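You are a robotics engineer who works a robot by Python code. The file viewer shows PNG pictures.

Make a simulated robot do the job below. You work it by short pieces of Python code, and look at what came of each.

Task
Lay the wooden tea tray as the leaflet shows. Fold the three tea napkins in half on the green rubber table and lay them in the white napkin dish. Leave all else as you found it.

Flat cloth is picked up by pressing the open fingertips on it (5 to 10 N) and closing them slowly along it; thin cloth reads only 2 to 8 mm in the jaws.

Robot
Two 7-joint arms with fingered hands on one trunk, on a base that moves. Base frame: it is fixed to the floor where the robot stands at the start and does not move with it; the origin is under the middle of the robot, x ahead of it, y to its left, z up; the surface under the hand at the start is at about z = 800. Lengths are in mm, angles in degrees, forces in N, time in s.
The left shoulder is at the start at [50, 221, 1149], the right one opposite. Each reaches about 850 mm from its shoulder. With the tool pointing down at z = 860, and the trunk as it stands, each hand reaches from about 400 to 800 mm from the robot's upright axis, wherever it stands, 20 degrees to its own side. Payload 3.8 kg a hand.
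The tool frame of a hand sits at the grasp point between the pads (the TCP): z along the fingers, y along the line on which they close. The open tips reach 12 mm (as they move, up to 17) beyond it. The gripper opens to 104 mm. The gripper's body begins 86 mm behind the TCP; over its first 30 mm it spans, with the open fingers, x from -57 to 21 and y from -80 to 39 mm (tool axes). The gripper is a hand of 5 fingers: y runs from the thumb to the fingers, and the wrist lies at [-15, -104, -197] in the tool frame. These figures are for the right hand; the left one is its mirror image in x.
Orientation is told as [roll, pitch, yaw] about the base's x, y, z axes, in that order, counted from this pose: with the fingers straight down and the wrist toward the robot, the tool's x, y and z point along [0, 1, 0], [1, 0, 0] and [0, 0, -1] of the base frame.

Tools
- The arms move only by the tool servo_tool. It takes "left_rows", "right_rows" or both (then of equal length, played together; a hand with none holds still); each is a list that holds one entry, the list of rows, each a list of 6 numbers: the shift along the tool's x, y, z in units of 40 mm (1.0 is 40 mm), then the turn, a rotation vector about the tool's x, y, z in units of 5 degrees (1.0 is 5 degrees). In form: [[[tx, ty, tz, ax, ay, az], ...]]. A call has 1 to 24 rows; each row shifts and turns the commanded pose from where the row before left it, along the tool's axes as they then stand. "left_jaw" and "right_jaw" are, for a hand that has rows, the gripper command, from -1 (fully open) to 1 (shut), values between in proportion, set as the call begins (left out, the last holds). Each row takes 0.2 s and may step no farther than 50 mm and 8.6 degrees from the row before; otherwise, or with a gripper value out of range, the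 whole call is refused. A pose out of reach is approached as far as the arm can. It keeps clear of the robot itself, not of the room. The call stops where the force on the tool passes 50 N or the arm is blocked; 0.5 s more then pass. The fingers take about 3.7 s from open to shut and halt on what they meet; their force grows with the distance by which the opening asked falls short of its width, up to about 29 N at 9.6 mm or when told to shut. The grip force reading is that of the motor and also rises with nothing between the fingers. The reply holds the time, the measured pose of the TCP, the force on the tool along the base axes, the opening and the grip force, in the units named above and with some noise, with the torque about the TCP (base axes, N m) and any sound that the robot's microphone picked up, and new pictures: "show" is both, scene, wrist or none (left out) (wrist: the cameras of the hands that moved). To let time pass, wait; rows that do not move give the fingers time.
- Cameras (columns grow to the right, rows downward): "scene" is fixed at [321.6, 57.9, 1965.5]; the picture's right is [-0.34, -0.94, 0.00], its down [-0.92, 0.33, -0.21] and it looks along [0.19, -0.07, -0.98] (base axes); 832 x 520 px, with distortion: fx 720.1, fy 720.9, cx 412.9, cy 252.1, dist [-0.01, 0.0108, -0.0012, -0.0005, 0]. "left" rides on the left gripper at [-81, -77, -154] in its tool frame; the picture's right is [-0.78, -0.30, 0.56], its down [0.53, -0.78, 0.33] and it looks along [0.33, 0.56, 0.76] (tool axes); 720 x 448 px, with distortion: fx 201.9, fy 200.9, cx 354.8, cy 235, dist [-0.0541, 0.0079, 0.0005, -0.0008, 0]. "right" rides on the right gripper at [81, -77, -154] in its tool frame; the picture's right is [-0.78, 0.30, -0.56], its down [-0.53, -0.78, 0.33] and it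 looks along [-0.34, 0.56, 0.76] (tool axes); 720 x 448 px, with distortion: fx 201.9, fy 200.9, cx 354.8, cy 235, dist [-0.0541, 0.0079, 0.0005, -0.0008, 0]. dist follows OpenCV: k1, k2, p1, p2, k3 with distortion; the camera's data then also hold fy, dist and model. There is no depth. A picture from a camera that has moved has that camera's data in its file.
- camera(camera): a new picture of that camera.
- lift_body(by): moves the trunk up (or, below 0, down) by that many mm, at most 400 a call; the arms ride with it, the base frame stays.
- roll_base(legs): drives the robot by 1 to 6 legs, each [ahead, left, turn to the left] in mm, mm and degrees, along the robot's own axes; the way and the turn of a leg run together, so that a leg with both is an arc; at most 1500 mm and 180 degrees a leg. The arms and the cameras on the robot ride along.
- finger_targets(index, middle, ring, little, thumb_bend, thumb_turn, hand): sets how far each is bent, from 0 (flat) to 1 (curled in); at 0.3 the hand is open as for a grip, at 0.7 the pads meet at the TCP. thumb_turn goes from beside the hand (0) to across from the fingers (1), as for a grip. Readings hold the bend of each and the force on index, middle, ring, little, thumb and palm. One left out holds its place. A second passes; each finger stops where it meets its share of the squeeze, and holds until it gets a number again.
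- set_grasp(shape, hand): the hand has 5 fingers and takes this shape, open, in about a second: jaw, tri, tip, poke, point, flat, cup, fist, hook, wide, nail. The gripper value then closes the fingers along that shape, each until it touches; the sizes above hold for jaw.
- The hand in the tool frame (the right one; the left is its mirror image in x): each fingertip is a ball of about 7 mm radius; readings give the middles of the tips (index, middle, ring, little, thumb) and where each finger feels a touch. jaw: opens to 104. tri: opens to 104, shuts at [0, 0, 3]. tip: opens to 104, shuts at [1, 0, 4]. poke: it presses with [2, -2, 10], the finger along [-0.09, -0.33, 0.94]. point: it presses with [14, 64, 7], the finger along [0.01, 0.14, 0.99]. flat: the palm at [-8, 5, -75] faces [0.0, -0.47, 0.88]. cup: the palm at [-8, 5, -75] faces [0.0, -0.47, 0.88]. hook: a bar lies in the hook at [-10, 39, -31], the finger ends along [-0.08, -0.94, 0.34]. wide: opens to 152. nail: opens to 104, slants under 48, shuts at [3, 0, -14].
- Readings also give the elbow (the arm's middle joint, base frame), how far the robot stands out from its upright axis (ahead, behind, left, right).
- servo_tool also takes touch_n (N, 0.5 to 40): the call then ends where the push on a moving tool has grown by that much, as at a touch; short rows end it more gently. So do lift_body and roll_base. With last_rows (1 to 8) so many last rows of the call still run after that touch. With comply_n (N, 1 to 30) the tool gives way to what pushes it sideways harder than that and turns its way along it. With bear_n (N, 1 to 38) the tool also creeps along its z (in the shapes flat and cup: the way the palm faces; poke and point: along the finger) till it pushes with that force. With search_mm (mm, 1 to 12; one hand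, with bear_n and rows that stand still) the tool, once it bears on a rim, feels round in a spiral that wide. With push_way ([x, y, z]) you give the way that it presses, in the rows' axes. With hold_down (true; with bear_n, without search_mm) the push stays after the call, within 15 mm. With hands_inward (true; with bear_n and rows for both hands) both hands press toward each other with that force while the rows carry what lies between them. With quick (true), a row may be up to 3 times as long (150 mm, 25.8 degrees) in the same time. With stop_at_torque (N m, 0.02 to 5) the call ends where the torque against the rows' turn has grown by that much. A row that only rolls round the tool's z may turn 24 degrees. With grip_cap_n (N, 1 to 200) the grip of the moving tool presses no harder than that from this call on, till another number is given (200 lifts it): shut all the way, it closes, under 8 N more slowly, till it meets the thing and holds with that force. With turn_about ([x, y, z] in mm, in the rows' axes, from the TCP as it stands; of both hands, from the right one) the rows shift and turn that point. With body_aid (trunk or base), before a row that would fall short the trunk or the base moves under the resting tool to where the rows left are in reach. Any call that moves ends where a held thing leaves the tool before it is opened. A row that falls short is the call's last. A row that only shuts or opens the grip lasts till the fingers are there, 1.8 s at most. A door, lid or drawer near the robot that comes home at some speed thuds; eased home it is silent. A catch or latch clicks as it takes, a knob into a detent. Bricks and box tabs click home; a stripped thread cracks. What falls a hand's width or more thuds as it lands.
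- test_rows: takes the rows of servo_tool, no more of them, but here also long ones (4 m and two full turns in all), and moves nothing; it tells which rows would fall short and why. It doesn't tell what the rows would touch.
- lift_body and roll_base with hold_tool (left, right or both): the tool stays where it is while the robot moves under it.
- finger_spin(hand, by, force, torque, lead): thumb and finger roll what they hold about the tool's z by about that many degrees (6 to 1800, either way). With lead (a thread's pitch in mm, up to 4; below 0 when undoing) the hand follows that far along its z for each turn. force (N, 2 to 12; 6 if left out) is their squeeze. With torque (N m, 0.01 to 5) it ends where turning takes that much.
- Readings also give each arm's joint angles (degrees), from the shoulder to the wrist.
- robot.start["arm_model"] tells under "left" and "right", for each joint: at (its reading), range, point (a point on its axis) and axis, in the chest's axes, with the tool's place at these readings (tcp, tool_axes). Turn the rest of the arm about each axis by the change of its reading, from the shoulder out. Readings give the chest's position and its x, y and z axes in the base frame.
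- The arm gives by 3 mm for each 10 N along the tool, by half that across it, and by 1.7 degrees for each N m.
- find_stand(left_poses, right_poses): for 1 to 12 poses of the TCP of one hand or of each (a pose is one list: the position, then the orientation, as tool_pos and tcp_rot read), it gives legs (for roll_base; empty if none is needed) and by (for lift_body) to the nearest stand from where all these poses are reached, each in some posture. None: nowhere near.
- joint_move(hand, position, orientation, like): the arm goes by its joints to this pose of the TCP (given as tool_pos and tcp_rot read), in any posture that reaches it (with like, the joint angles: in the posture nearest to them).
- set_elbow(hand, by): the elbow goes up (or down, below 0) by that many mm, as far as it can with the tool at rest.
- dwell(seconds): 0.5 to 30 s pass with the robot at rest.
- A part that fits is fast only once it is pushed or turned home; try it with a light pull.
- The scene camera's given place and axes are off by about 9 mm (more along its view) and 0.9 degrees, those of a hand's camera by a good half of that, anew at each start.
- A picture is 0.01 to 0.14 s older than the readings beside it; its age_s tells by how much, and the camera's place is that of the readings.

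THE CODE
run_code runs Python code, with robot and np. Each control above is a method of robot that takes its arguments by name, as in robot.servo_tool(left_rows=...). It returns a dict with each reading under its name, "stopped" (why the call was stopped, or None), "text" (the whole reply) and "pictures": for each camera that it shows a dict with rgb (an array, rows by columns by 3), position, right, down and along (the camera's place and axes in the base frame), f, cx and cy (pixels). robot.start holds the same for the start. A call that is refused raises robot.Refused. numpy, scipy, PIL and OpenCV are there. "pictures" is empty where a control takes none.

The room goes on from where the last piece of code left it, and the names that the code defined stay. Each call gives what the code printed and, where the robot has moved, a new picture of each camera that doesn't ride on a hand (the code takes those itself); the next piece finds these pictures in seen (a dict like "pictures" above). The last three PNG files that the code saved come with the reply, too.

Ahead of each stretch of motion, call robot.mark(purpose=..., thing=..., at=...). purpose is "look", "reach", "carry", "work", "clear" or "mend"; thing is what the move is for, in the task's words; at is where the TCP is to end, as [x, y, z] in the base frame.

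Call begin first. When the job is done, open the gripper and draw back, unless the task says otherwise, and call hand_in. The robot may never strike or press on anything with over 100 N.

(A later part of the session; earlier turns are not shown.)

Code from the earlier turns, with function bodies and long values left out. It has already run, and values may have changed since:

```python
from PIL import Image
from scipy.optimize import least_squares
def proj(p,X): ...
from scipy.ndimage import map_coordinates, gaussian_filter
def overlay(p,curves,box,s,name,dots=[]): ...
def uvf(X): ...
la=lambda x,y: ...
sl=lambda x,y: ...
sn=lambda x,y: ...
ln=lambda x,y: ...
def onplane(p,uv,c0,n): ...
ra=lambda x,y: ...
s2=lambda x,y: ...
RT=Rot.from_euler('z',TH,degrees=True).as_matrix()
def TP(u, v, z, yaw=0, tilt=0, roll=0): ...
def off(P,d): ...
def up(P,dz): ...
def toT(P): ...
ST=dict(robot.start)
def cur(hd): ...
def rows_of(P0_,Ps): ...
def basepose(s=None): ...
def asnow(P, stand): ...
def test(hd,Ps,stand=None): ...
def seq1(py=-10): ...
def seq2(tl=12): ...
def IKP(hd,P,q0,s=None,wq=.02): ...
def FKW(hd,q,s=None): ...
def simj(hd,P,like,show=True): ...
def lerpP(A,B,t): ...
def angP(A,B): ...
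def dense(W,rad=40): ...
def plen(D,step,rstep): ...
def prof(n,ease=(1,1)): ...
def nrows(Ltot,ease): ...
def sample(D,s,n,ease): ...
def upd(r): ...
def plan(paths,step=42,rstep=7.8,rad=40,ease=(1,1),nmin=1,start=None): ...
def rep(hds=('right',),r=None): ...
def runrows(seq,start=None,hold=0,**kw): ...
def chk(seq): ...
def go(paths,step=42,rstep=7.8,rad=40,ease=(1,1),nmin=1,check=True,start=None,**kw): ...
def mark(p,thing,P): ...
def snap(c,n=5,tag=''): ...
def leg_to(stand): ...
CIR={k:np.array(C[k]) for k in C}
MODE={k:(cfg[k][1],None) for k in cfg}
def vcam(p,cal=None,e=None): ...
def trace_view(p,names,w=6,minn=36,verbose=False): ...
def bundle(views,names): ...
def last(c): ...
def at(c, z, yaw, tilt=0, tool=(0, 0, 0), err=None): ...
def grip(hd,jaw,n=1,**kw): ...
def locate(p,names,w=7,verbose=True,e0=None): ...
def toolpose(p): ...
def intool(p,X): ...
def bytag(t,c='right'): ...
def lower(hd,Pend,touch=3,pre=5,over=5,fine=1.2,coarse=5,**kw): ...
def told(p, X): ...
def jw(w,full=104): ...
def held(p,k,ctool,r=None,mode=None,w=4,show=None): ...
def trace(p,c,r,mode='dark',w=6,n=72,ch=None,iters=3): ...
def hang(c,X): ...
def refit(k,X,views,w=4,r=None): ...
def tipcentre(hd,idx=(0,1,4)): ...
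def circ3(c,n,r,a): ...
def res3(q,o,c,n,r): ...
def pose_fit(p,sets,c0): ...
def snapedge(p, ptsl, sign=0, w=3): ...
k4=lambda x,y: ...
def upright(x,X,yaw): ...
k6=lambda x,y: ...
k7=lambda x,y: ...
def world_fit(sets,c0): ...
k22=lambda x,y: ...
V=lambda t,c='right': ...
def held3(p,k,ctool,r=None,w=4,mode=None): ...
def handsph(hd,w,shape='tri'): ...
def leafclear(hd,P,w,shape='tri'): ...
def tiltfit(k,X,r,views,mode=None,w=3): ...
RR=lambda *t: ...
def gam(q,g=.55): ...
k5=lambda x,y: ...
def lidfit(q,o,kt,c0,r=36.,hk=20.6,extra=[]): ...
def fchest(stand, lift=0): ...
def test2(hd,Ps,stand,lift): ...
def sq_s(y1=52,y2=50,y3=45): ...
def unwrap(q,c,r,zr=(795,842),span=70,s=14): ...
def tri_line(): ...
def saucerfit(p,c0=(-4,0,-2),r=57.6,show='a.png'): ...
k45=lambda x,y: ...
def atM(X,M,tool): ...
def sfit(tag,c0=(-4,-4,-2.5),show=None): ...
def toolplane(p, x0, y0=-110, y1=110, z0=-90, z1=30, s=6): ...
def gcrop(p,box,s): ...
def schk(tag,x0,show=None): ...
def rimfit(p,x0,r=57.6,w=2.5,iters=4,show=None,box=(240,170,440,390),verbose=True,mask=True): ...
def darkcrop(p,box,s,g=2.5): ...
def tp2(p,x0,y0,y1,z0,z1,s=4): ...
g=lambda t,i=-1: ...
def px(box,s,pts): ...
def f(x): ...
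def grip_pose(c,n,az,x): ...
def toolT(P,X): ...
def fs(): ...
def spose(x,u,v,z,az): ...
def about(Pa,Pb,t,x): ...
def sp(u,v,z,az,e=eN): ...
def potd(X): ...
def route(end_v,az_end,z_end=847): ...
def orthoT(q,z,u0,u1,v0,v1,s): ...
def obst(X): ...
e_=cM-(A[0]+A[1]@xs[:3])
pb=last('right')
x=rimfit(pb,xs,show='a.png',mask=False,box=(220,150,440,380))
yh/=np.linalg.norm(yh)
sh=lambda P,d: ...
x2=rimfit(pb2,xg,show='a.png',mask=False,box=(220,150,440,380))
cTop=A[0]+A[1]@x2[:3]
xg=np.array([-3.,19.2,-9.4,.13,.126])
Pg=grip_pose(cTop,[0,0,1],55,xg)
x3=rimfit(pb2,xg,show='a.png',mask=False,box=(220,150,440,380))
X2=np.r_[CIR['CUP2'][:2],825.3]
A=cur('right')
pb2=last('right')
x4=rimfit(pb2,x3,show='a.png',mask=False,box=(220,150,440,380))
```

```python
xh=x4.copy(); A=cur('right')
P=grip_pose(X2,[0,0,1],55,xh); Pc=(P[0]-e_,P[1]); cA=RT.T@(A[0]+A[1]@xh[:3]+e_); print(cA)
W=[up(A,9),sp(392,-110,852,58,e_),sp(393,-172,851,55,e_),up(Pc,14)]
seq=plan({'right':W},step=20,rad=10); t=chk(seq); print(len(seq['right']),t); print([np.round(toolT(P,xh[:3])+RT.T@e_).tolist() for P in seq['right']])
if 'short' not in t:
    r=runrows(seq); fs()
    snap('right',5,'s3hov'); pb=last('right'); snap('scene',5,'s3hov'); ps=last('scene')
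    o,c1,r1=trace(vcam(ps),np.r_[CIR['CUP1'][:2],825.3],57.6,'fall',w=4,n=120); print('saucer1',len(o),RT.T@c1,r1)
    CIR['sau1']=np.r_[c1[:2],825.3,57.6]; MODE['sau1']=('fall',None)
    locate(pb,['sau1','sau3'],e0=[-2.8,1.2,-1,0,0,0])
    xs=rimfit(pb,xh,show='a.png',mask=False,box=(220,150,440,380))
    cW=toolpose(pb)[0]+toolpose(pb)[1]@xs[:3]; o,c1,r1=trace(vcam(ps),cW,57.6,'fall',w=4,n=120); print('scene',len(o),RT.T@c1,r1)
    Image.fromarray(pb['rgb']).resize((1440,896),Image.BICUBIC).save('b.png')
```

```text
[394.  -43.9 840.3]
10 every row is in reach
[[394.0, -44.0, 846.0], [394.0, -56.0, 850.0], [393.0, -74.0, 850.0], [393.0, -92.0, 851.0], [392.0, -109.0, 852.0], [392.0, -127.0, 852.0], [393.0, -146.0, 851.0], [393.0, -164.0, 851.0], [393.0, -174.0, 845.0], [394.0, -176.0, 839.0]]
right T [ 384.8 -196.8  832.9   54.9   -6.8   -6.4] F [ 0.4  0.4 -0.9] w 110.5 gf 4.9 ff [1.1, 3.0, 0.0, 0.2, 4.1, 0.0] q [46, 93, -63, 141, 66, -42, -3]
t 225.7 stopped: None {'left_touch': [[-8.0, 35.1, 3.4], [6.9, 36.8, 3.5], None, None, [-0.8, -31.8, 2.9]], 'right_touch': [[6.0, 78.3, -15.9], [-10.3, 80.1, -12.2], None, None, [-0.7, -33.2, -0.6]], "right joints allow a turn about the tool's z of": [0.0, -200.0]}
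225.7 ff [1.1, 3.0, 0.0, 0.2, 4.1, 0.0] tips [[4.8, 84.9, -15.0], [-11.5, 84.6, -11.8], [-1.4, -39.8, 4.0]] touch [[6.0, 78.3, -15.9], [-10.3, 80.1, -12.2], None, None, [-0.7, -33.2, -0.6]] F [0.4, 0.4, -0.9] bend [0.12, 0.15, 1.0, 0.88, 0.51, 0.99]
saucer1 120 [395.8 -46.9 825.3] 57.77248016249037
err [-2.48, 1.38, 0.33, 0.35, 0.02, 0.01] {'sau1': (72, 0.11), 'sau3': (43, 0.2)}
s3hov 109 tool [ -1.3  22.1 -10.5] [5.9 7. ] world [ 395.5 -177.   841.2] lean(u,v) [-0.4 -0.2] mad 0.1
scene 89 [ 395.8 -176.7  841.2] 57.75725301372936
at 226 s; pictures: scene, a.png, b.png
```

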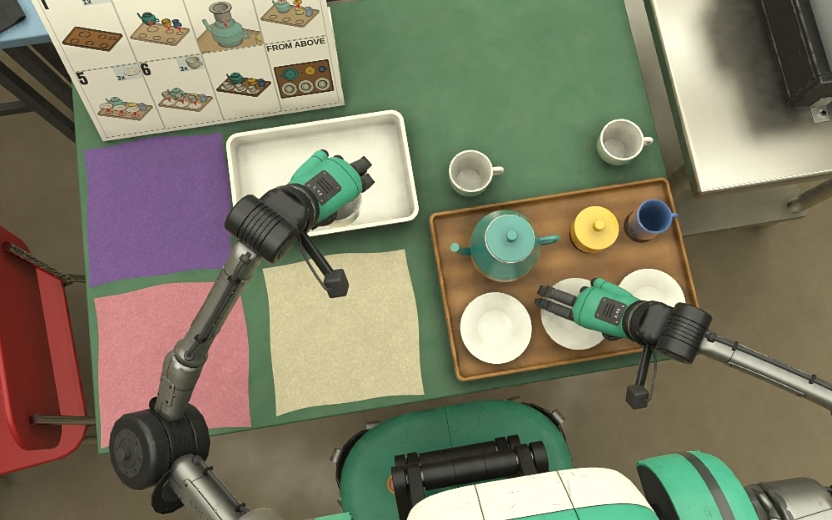

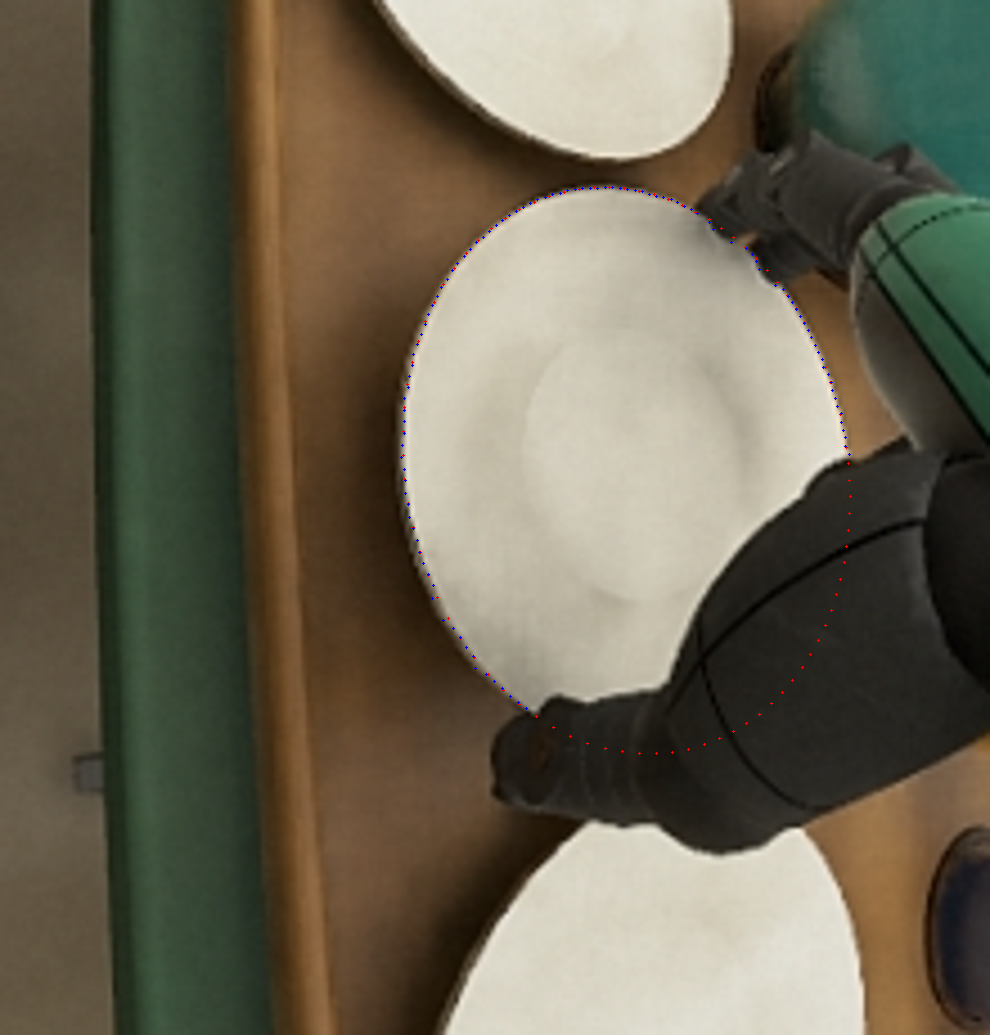

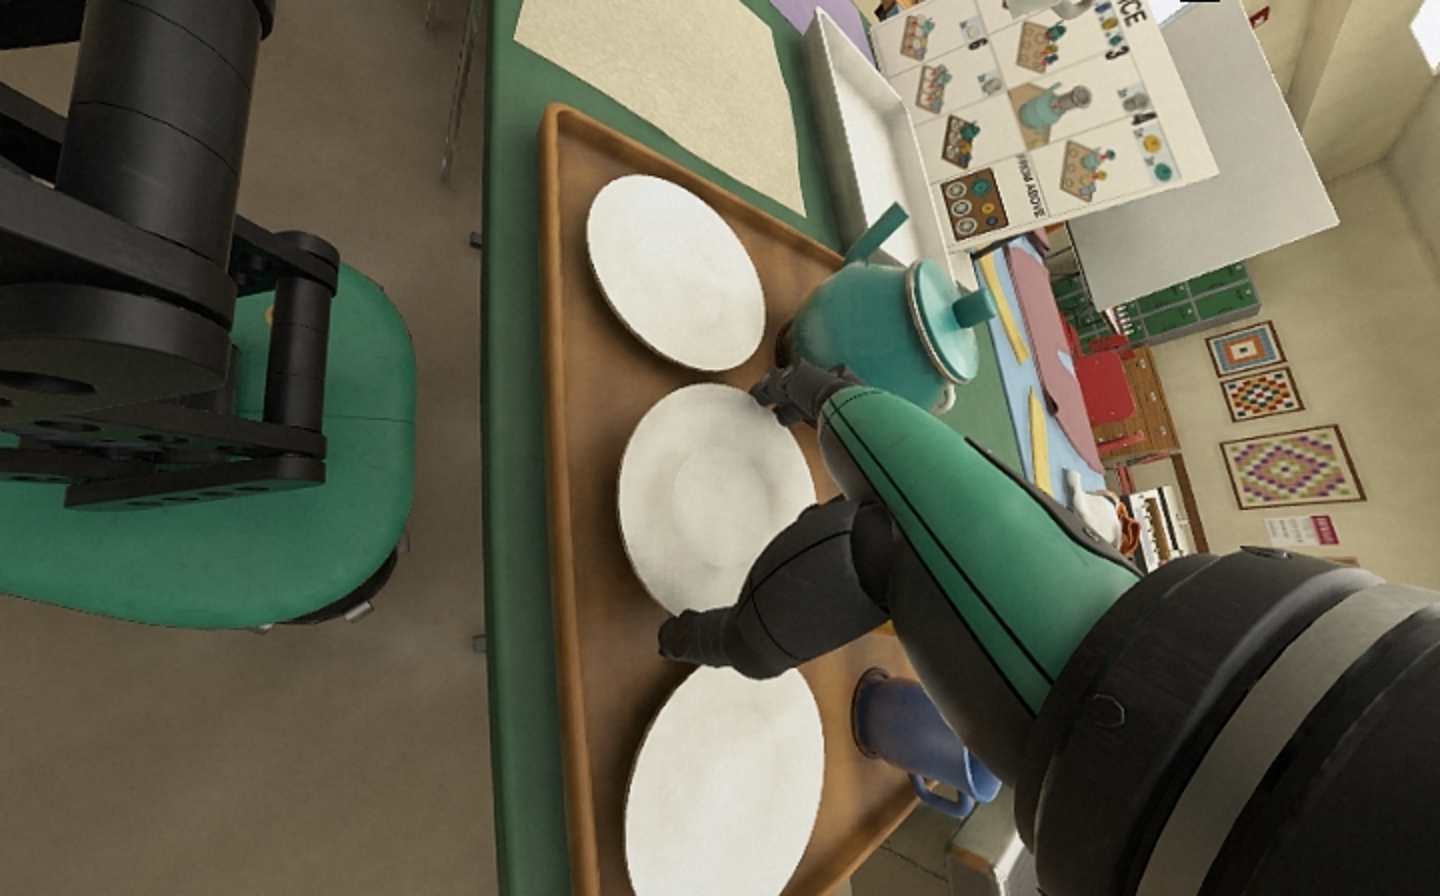

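```python
A=cur('right'); Pend=(A[0]+RT@np.array([-1.6,.6,-15.6]),A[1]); mark('carry','top saucer',Pend)
r=lower('right',Pend,touch=1.8,pre=4,over=3); fs()
snap('right',5,'s3down'); pb=last('right'); locate(pb,['sau1','sau3'],e0=[-2.5,1.4,0,0,0,0])
x=rimfit(pb,xs,show='a.png',mask=False,box=(220,150,440,380))
snap('scene',5,'s3down'); ps=last('scene'); o,c1,r1=trace(vcam(ps),np.r_[CIR['CUP2'][:2],825.3],57.6,'fall',w=4,n=120); print(len(o),RT.T@c1,r1)
snap('left',5,'s3down'); pl=last('left'); locate(pl,['milk','cupA','cupB'],e0=[2,-4,3.5,0,0,0])
tiltfit('sau1',CIR['sau1'],57.6,[('s3down','scene'),('s3down','right'),('s3down','left'),('s3hov','right')])
```

```text
right T [ 383.2 -195.9  817.3   54.9   -6.8   -6.4] F [0.4 0.2 0.1] w 110.6 gf 4.4 ff [1.2, 3.0, 0.0, 0.0, 4.2, 0.0] q [44, 92, -64, 140, 62, -41, -1]
t 228.0 stopped: stopped in row 8 (right hand): the force on the tool changed by as much as was asked; the commanded pose now lies on the row's line, as far along as the tool got {'left_touch': [[-7.4, 34.8, 3.5], [6.9, 36.7, 4.1], None, None, [-0.9, -32.3, 1.9]], 'right_touch': [[6.8, 78.6, -16.1], [-11.0, 80.1, -12.2], None, None, [-1.5, -32.7, -1.5]], "right joints allow a turn about the tool's z of": [10.0, -210.0], 'stopped in row 8 (right hand)': "the force on the tool changed by as much as was asked; the commanded pose now lies on the row's line, as far along as the tool got"}
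228.0 ff [1.2, 3.0, 0.0, 0.0, 4.2, 0.0] tips [[5.5, 85.0, -16.2], [-11.5, 84.6, -11.8], [-2.5, -38.8, 3.9]] touch [[6.8, 78.6, -16.1], [-11.0, 80.1, -12.2], None, None, [-1.5, -32.7, -1.5]] F [0.4, 0.2, 0.1] bend [0.12, 0.15, 1.0, 0.88, 0.51, 1.0]
err [-2.2, 1.7, 0.34, 0.33, -0.03, 0.0] {'sau1': (72, 0.16), 'sau3': (43, 0.25)}
s3down 112 tool [ -1.3  21.9 -11. ] [6.3 6.5] world [ 394.  -175.9  826.1] lean(u,v) [0.1 0.1] mad 0.1
90 [ 394.5 -176.   825.3] 57.69441398002083
err [2.62, -5.28, 1.21, -0.16, -0.18, 0.1] {'milk': (41, 0.4), 'cupA': (70, 0.16), 'cupB': (66, 0.35)}
sau1 4 [ 382.3 -115.3  824.5] tilt [0.2 0.3] r 57.6 rms 0.71
at 228 s; pictures: scene, a.png
```

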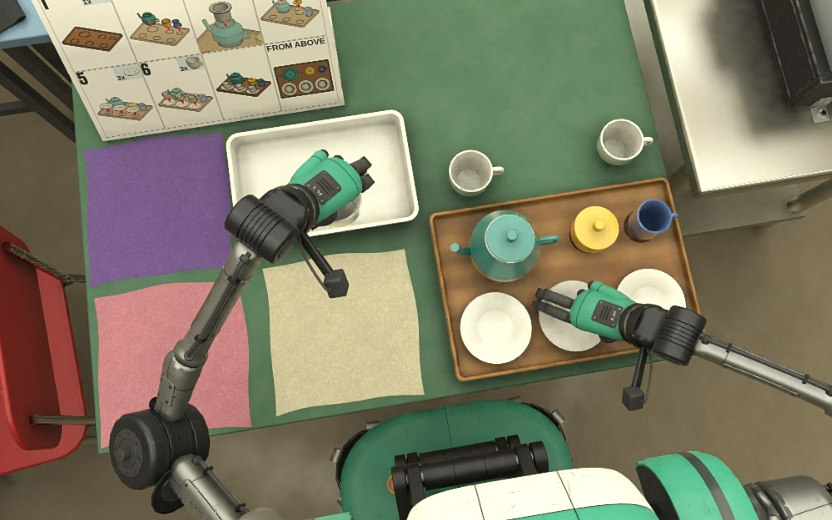

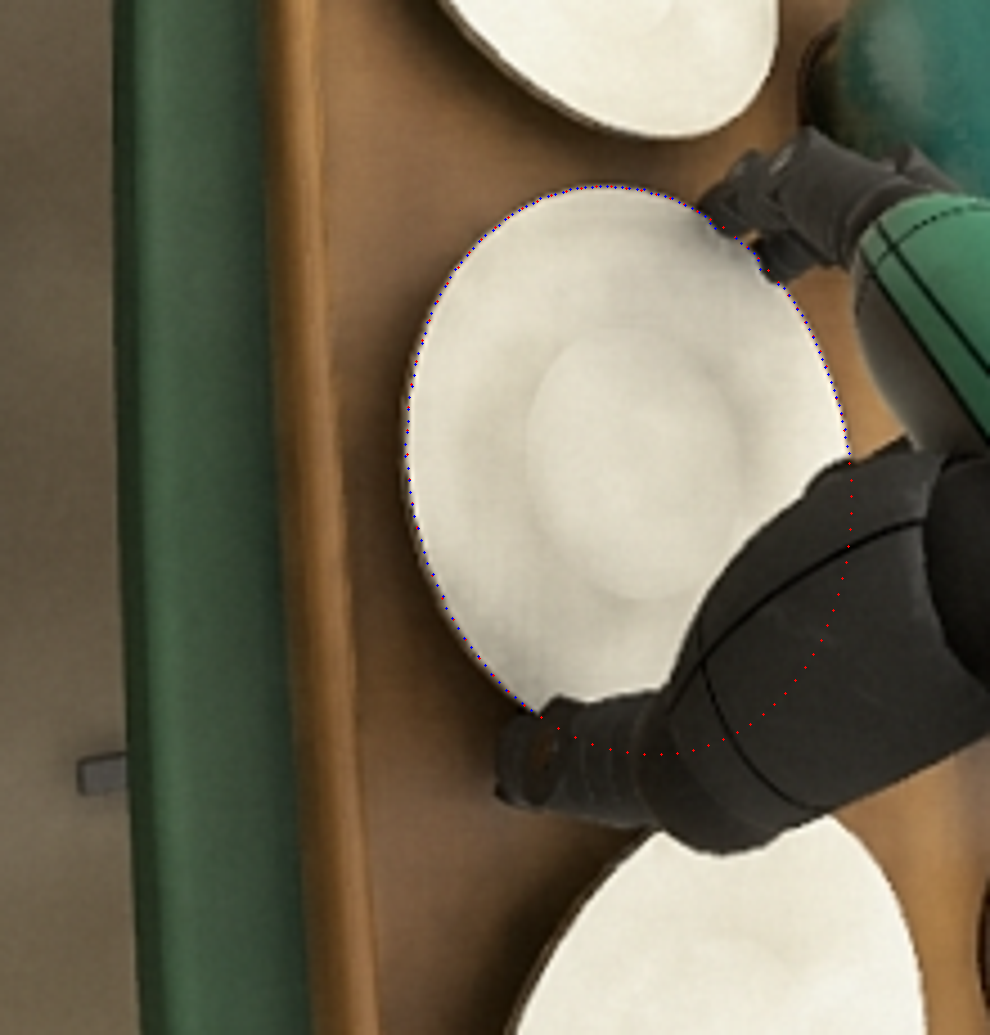

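```python
A=cur('right'); yh=A[1][:,1].copy(); yh[2]=0; yh/=np.linalg.norm(yh)
mark('clear','saucer',up(A,40))
r=upd(robot.finger_targets(thumb_bend=0.29,hand='right')); fs()
Ps=[(A[0]+yh*2.5,A[1]),(A[0]+yh*3.5+[0,0,2],A[1]),(A[0]+yh*3.5+[0,0,14],A[1]),(A[0]+yh*3.5+[0,0,42],A[1])]
r=runrows({'right':Ps}); fs()
if r['stopped'] and 'left the tool' in r['stopped']:
    B=cur('right'); r=runrows({'right':[lerpP(B,Ps[-1],.4),Ps[-1]]}); fs()
r=upd(robot.set_grasp(shape='tri',hand='right')); print(ST['right_fingertips'])
snap('right',5,'s3rel'); pb=last('right'); locate(pb,['sau1','sau3'],e0=[-2.5,1.4,0,0,0,0])
x=rimfit(pb,np.r_[intool(pb,np.r_[CIR['CUP2'][:2],825.3]),xs[3:]],show='a.png',mask=False,box=(220,150,440,380))
snap('scene',5,'s3rel'); ps=last('scene'); o,c1,r1=trace(vcam(ps),np.r_[CIR['CUP2'][:2],825.3],57.6,'fall',w=4,n=120); print(len(o),RT.T@c1,r1)
CIR['sau2']=np.r_[c1[:2],825.3,57.6]; MODE['sau2']=('fall',None)
print(MODE['cupA'],MODE['cupC'],CIR['cupA'],CIR['cupB'],CIR['cupC'])
```

```text
229.3 ff [0.0, 0.0, 0.1, 0.1, 0.0, 0.0] tips [[5.5, 85.0, -16.2], [-11.5, 84.6, -11.8], [-2.3, -49.3, 3.6]] touch [[6.8, 78.6, -16.1], [-11.0, 80.1, -12.2], None, None, [-1.5, -32.7, -1.5]] F [0.4, 0.3, -0.1] bend [0.12, 0.15, 1.0, 0.88, 0.34, 0.98]
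right T [ 384.7 -193.3  859.    54.8   -6.7   -6.5] F [ 0.5  0.3 -0.3] w 130.9 gf 0.0 ff [0.1, 0.0, 0.0, 0.0, 0.0, 0.0] q [48, 95, -60, 144, 71, -44, -3]
t 230.8 stopped: None {'left_touch': [[-8.5, 34.7, 4.6], [7.0, 37.0, 4.1], None, None, [-1.5, -32.7, 2.2]], "right joints allow a turn about the tool's z of": [0.0, -200.0]}
230.8 ff [0.1, 0.0, 0.0, 0.0, 0.0, 0.0] tips [[5.5, 85.0, -16.2], [-11.5, 84.6, -11.8], [-11.9, -58.6, -0.5]] touch [[6.8, 78.6, -16.1], [-11.0, 80.1, -12.2], None, None, [-1.5, -32.7, -1.5]] F [0.5, 0.3, -0.3] bend [0.12, 0.15, 1.0, 0.88, 0.28, 0.98]
[[8.7, 57.8, 3.1], [-7.3, 60.9, 3.0], [-25.4, -7.8, -56.7], [-35.5, -11.0, -61.1], [-0.2, -58.7, 1.3]]
err [-2.2, 1.6, 0.34, 0.28, -0.01, 0.02] {'sau1': (72, 0.13), 'sau3': (43, 0.26)}
s3rel 139 tool [ 3.  22.4 31.3] [6.1 6.3] world [ 393.4 -177.1  825.4] lean(u,v) [0.  0.2] mad 0.11
96 [ 393.6 -177.4  825.3] 57.80371049657174
('bright', None) ('bright', None) [ 634.3 -164.5  856.6   34.1] [ 602.1 -419.6  856.7   34.2] [872.2 -66.5 856.6  34. ]
at 232 s; pictures: scene, a.png
```

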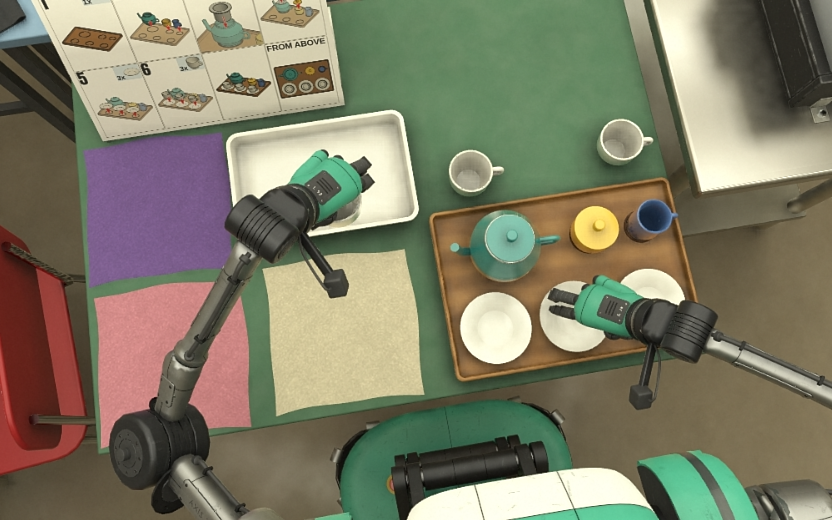

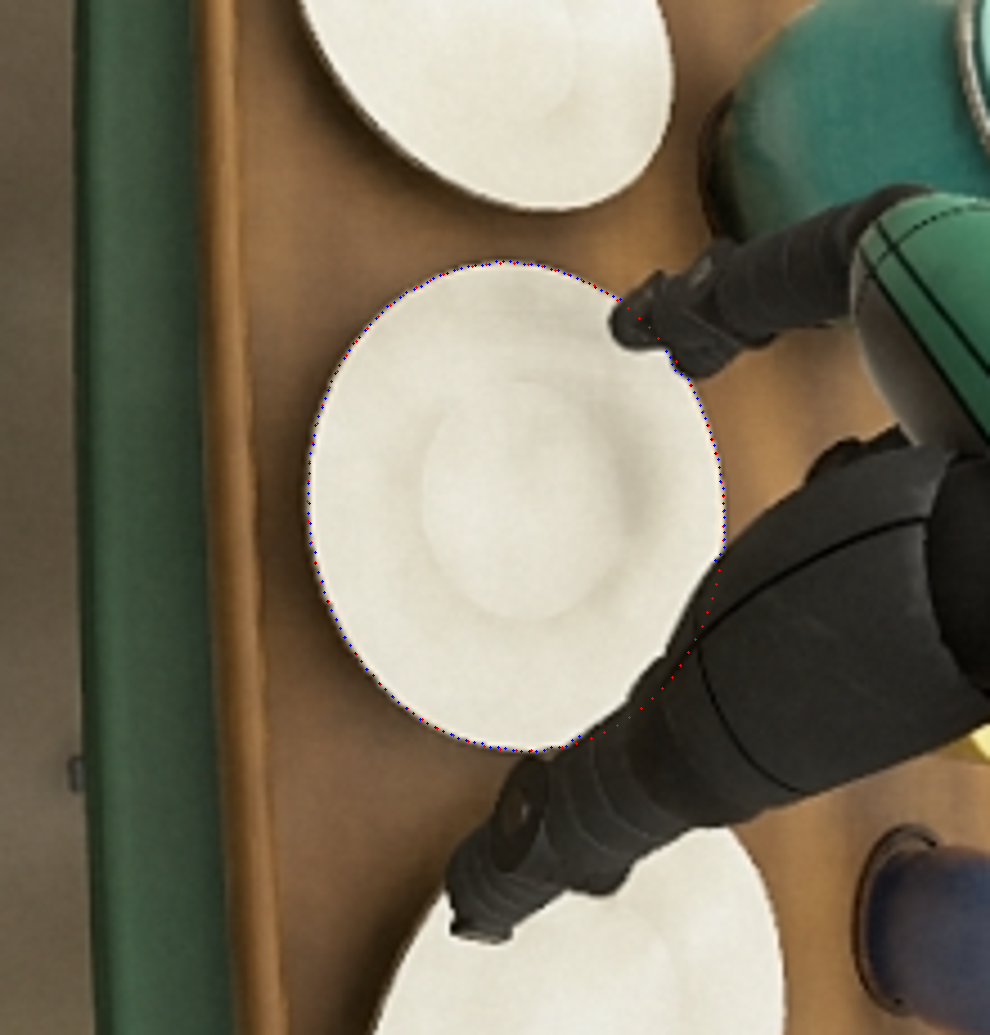

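```python
snap('left',5,'cupCfit'); pl=last('left'); pl['err']=np.zeros(6)
xc,o=held3(pl,'cupC',(2.8,1.8,-10))
P_=toolpose(pl); n_=np.r_[xc[3:5],1]; n_/=np.linalg.norm(n_)
overlay(vcam(pl),[circ3(P_[0]+P_[1]@xc[:3],P_[1]@n_,34.1,np.linspace(0,6.28,60)),circ3(P_[0]+P_[1]@(xc[:3]+57*n_),P_[1]@n_,22,np.linspace(0,6.28,60))],(290,210,420,350),6,'a.png',[o])
print('lean now',np.degrees(RT.T@(-P_[1]@n_))[:2])
for k in ('cupA','cupB'):
    o,c1,r1=trace(vcam(ps),CIR[k][:3],CIR[k][3],'bright',w=5); print(k,len(o),RT.T@c1,RT.T@CIR[k][:3],r1)
Image.fromarray(orthoT(vcam(ps),848,600,720,-390,10,3.5)).save('b.png')
q=vcam(pb); pl2=dict(pl); pl2['err']=np.array([2.3,-4,2.5,0,0,0]); P2=toolpose(pl2)
print(proj(q,P2[0]+P2[1]@xc[:3]))
qq=vcam(bytag('s23hov','right'))
overlay(qq,[circ3(P2[0]+P2[1]@xc[:3],P2[1]@n_,35.5,np.linspace(0,6.28,60)),circ3(P2[0]+P2[1]@(xc[:3]+57*n_),P2[1]@n_,22,np.linspace(0,6.28,60))],(490,0,620,110),7,'c.png')
```

```text
n 75 fixz [ 3.5  1.2 -9.9] 34.6
centre [  3.    1.  -10.4] tilt deg (axis toward x,y) [-8.8  0.6] rms 0.38
lean now [-1.2 -0.4]
cupA 72 [652.9 -49.5 856.6] [653.3 -50.7 856.6] 34.00624954053538
cupB 72 [ 666.6 -307.5  856.7] [ 666.4 -307.5  856.7] 34.08125134254604
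[524.1 -24.6]
at 232 s; pictures: a.png, b.png, c.png
```

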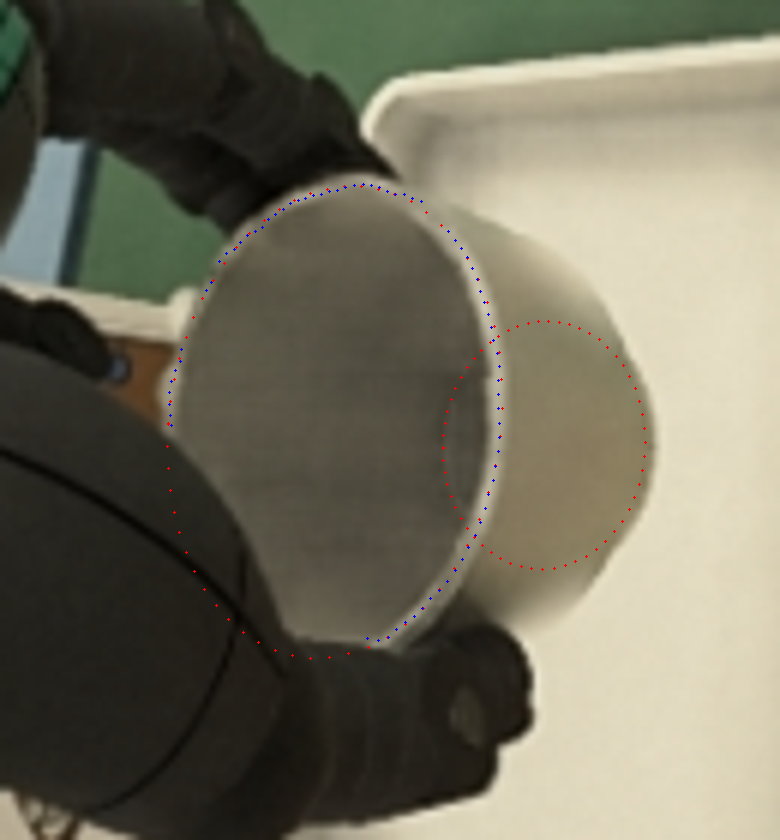

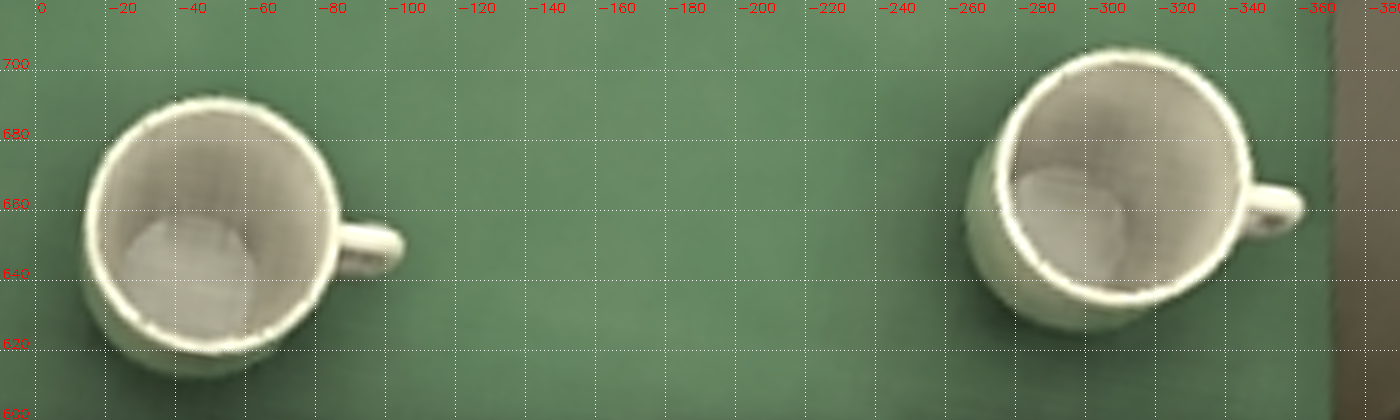

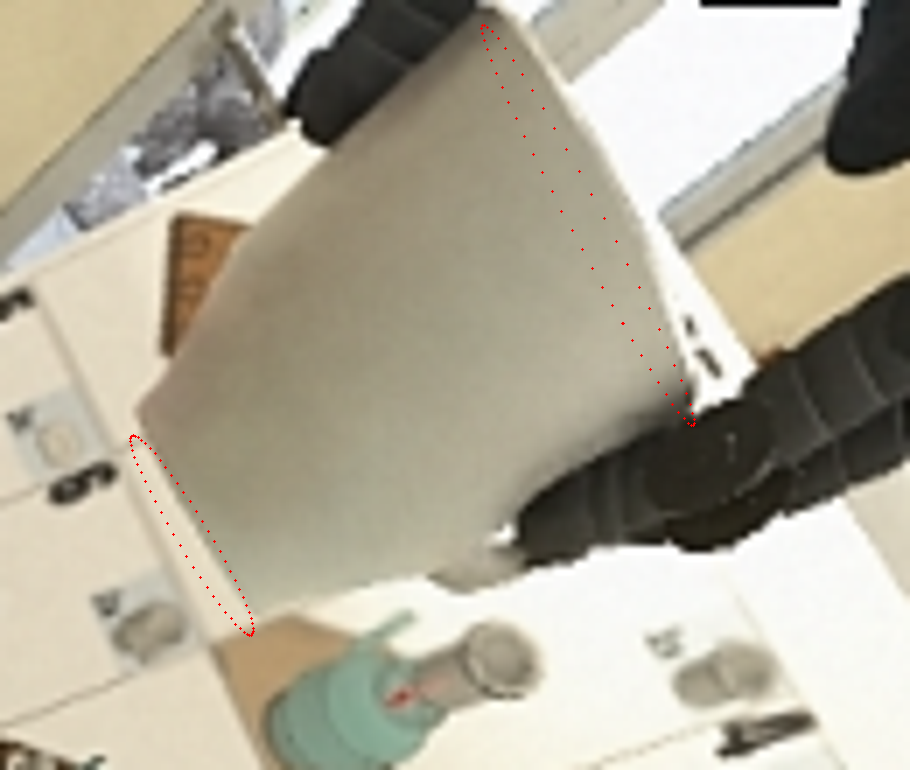

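```python
eL=np.array([2.3,-3,2.5]); ZC=869.8
def cpose(x,k,z,az,e): P=grip_pose(np.r_[CIR[k][:2],z],[0,0,1],az,x); return (P[0]-e,P[1])
PL=cpose(xc,'sau1',ZC,-128,eL); xr=np.array([.3,0,-13.,0,0]); eB=np.array([-1.5,2.5,-1.]); PR=cpose(xr,'cupB',856.7,39,eB)
print(toT(PL),toT(PR))
AL=cur('left'); AR=cur('right')
WL=[(TP(470,105,975)[0],lerpP(AL,PL,.55)[1]),up(PL,70),up(PL,24)]
WR=[(TP(420,-215,925)[0],lerpP(AR,PR,.3)[1]),(TP(540,-270,935)[0],lerpP(AR,PR,.7)[1]),up(PR,80),up(PR,42)]
seq=plan({'left':WL,'right':WR},step=36,rstep=7,rad=40); t=chk(seq); print(len(seq['left']),t)
ptsR=np.array([[9,50,4],[-9,50,4],[0,-50,3],[-57,-80,-86],[-57,39,-86],[-45,10,-30]])
print([round(min(obst(toolT(P,X)) for X in ptsR)) for P in seq['right']])
ptsL=np.array([[-9,45,4],[9,45,4],[0,-45,3],[57,-80,-86],[57,39,-86],[45,10,-30],[-21,-80,-86],[-25,0,47],[15,0,47],[-5,22,47],[-5,-22,47],[45,35,0]])
print([round(min(obst(toolT(P,X)) for X in ptsL)) for P in seq['left']])
print([round(np.linalg.norm(a[0]-b[0])) for a,b in zip(seq['left'],seq['right'])])
if 'short' not in t:
    mark('carry','cup',PL); r=runrows(seq,right_jaw=jw(88))
    snap('left',5,'cChov'); pl=last('left'); snap('right',5,'cBover'); pb=last('right'); snap('scene',5,'cChov'); ps=last('scene')
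    locate(pl,['sau1','sau2','sau3','cupA'],e0=[2.3,-3,2.5,0,0,0]); locate(pb,['cupB','cupA','milk'],e0=np.r_[eB,0,0,0])
    Image.fromarray(pl['rgb']).resize((1440,896),Image.BICUBIC).save('a.png'); Image.fromarray(pb['rgb']).resize((1440,896),Image.BICUBIC).save('b.png')
```

```text
[ 392.6  -42.6  856.6 -128.    -0.6    8.8] [ 668.5 -310.   844.7   39.    -0.     0. ]
14 every row is in reach
[62, 61, 55, 43, 40, 42, 45, 48, 53, 51, 61, 75, 72, 71]
[163, 153, 134, 117, 103, 94, 87, 78, 67, 61, 54, 57, 58, 58]
[432, 414, 392, 377, 369, 366, 364, 360, 356, 357, 366, 381, 384, 384]
left T [ 392.9  -43.2  880.4 -128.2   -0.4    8.7] F [ 0.3 -0.2 -1.2] w 63.5 gf 8.9 ff [4.3, 4.3, 0.0, 0.0, 8.4, 0.0] q [55, 21, -58, 110, 80, -85, -56]
right T [ 669.5 -309.2  884.6   39.1   -0.1    0.1] F [0.4 0.4 0. ] w 86.5 gf 0.0 ff [0.1, 0.0, 0.0, 0.0, 0.0, 0.0] q [65, 55, -50, 72, 88, -63, -33]
t 235.0 stopped: None {'left_touch': [[-8.8, 34.5, 4.9], [7.1, 37.3, 4.5], None, None, [-0.9, -33.6, 1.6]], "left joints allow a turn about the tool's z of": [150.0, -150.0], "right joints allow a turn about the tool's z of": [160.0, -40.0]}
err [-0.84, -7.67, 3.39, 0.0, -0.06, 0.19] {'sau1': (59, 0.35), 'sau2': (34, 0.39)}
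err [1.54, 2.62, -2.74, 0.32, 0.06, 0.18] {'cupB': (72, 0.34), 'cupA': (72, 0.25), 'milk': (44, 0.54)}
at 235 s; pictures: scene, a.png, b.png
```

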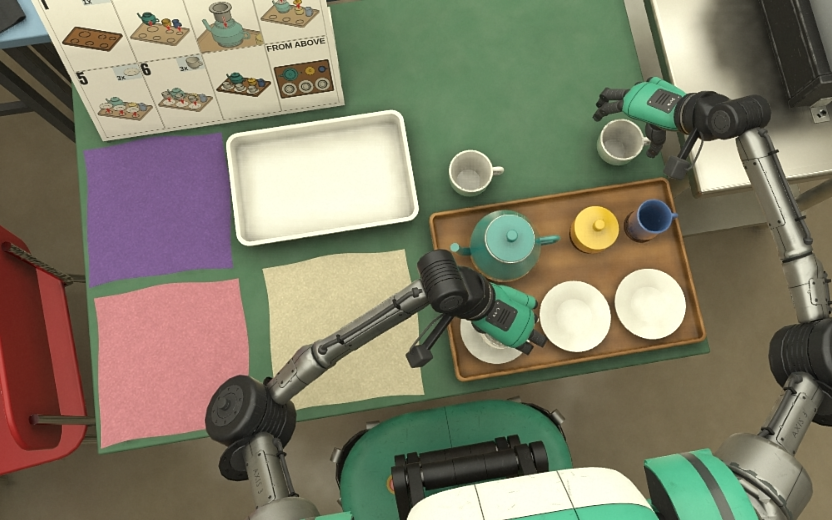

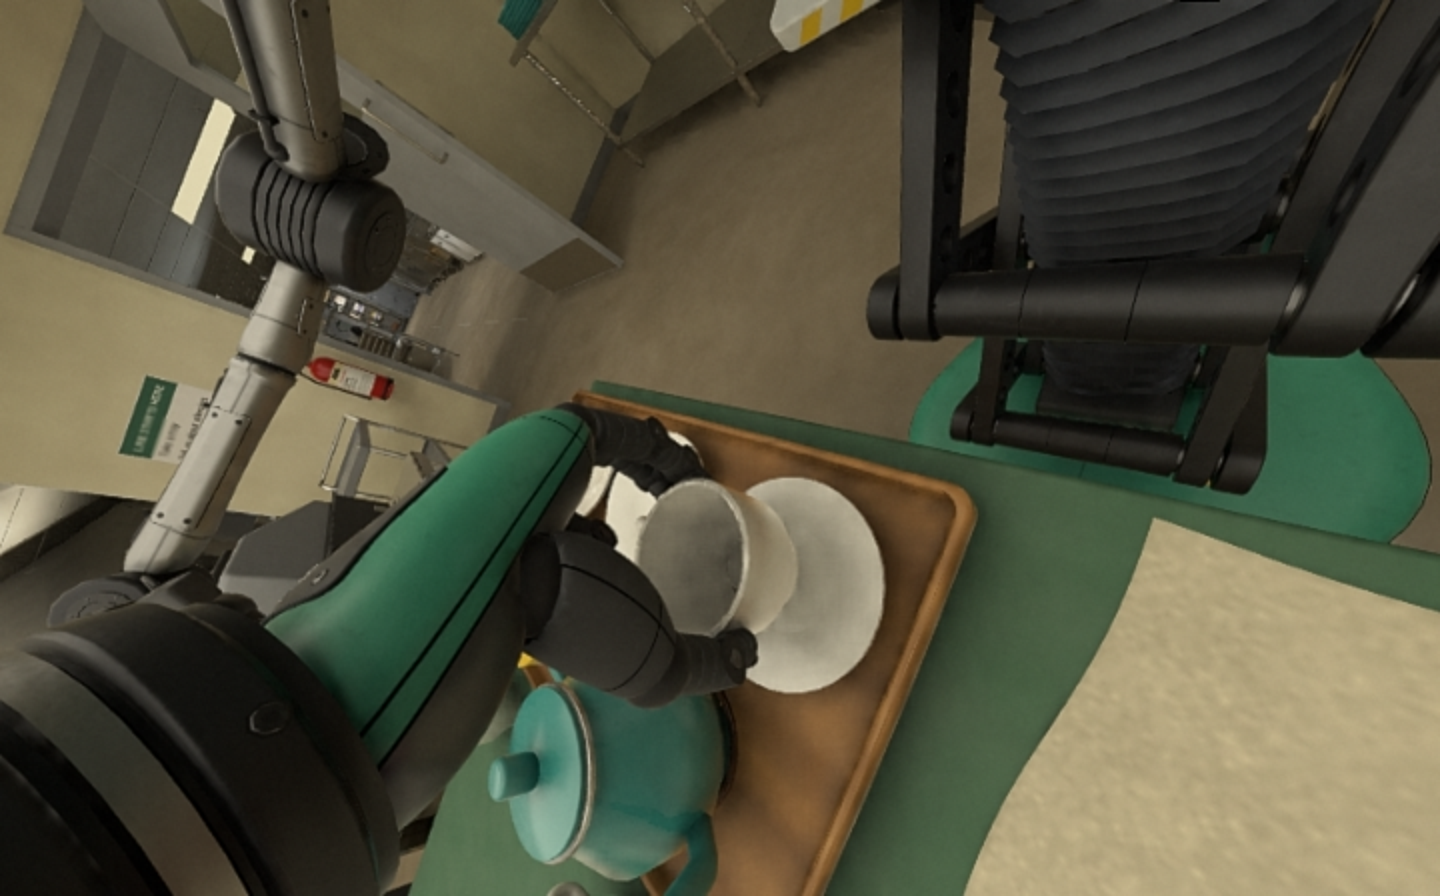

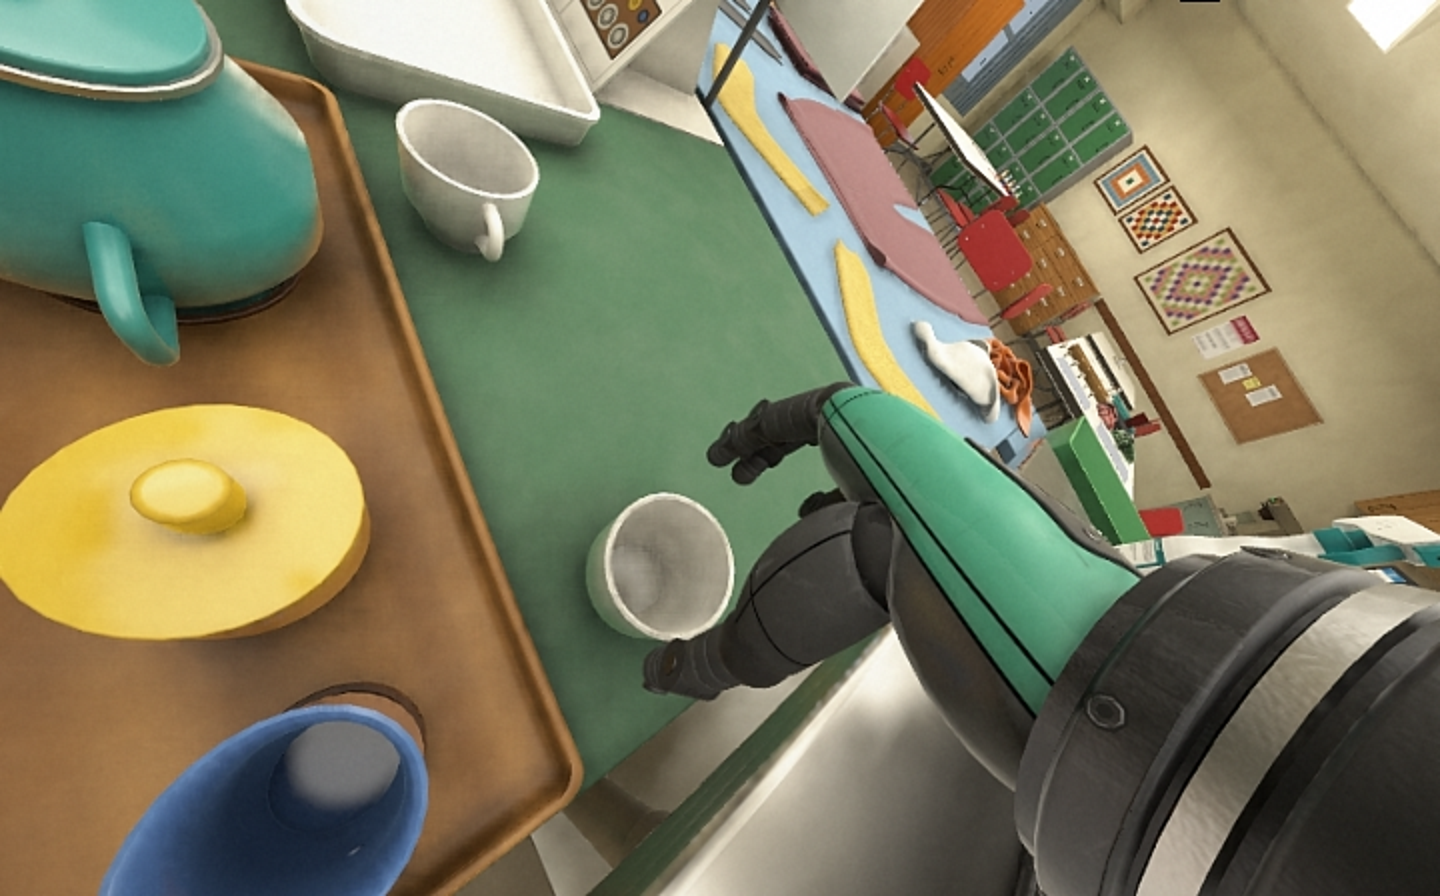

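```python
def edgepts(q,c,r,n=[0,0,1.],w=4,N=180,keep=None,thr=8):
    g=q['rgb'].astype(float).mean(2); uv=proj(q,circ3(np.array(c,float),np.array(n,float),r,np.linspace(0,2*np.pi,N,endpoint=False))); uc=proj(q,np.array(c,float))
    T_=np.roll(uv,-1,0)-np.roll(uv,1,0); nn=np.c_[T_[:,1],-T_[:,0]]; nn/=np.linalg.norm(nn,axis=1)[:,None]; nn*=np.sign(((uv-uc)*nn).sum(1))[:,None]
    s=np.arange(-w-2,w+2.01,.1); out=[]
    for u,d in zip(uv,nn):
        if keep is not None and not keep(u): continue
        L=u+s[:,None]*d; v=map_coordinates(g,[L[:,1],L[:,0]],order=3); dv=-np.gradient(v,.1); m=abs(s)<=w; k=np.nonzero(m)[0][dv[m].argmax()]
        if dv[k]>thr and abs(s[k])<w-.15: out.append(L[k])
    return np.array(out)
o1=edgepts(vcam(pl),CIR['sau1'][:3],57.6,keep=lambda u:u[0]>379)
for zf in (2.,3.5):
    f=lambda e:np.r_[res3(vcam(pl,None,np.r_[e,0,0,0]),o1,CIR['sau1'][:3],[0,0,1.],57.6),(e[2]-zf)/1.5]
    S=least_squares(f,[0,-5,3],loss='soft_l1',f_scale=.4); print(len(o1),S.x,S.fun.std())
pl['err']=np.r_[S.x,0,0,0]
xc,o=held3(pl,'cupC',xc[:3]); P_=toolpose(pl); n_=np.r_[xc[3:5],1]; n_/=np.linalg.norm(n_)
cR=P_[0]+P_[1]@xc[:3]; cFt=cR+57*P_[1]@n_; print('rim',RT.T@cR,'foot',RT.T@cFt,'target',RT.T@CIR['sau1'][:3])
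aa=np.linspace(0,6.28,60)
overlay(vcam(pl),[circ3(CIR['sau1'][:3],[0,0,1.],57.6,aa),circ3(cR,P_[1]@n_,34.1,aa),circ3(cFt,P_[1]@n_,23,aa)],(290,210,460,360),6,'a.png',[o1])
overlay(vcam(ps),[circ3(CIR['sau1'][:3],[0,0,1.],57.6,aa),circ3(cR,P_[1]@n_,35.5,aa),circ3(cFt,P_[1]@n_,23,aa)],(450,280,560,380),9,'b.png')
```

```text
103 [-1.  -7.6  3.3] 0.24248306007241996
103 [-1.  -7.5  3.5] 0.22667678567778182
n 65 fixz [  4.2   0.8 -10.2] 34.5
centre [ 4.5  1.9 -8.6] tilt deg (axis toward x,y) [-8.4  2.5] rms 0.26
rim [394.5 -54.2 893. ] foot [393.5 -56.1 836.1] target [395.8 -46.9 825.3]
at 235 s; pictures: a.png, b.png
```

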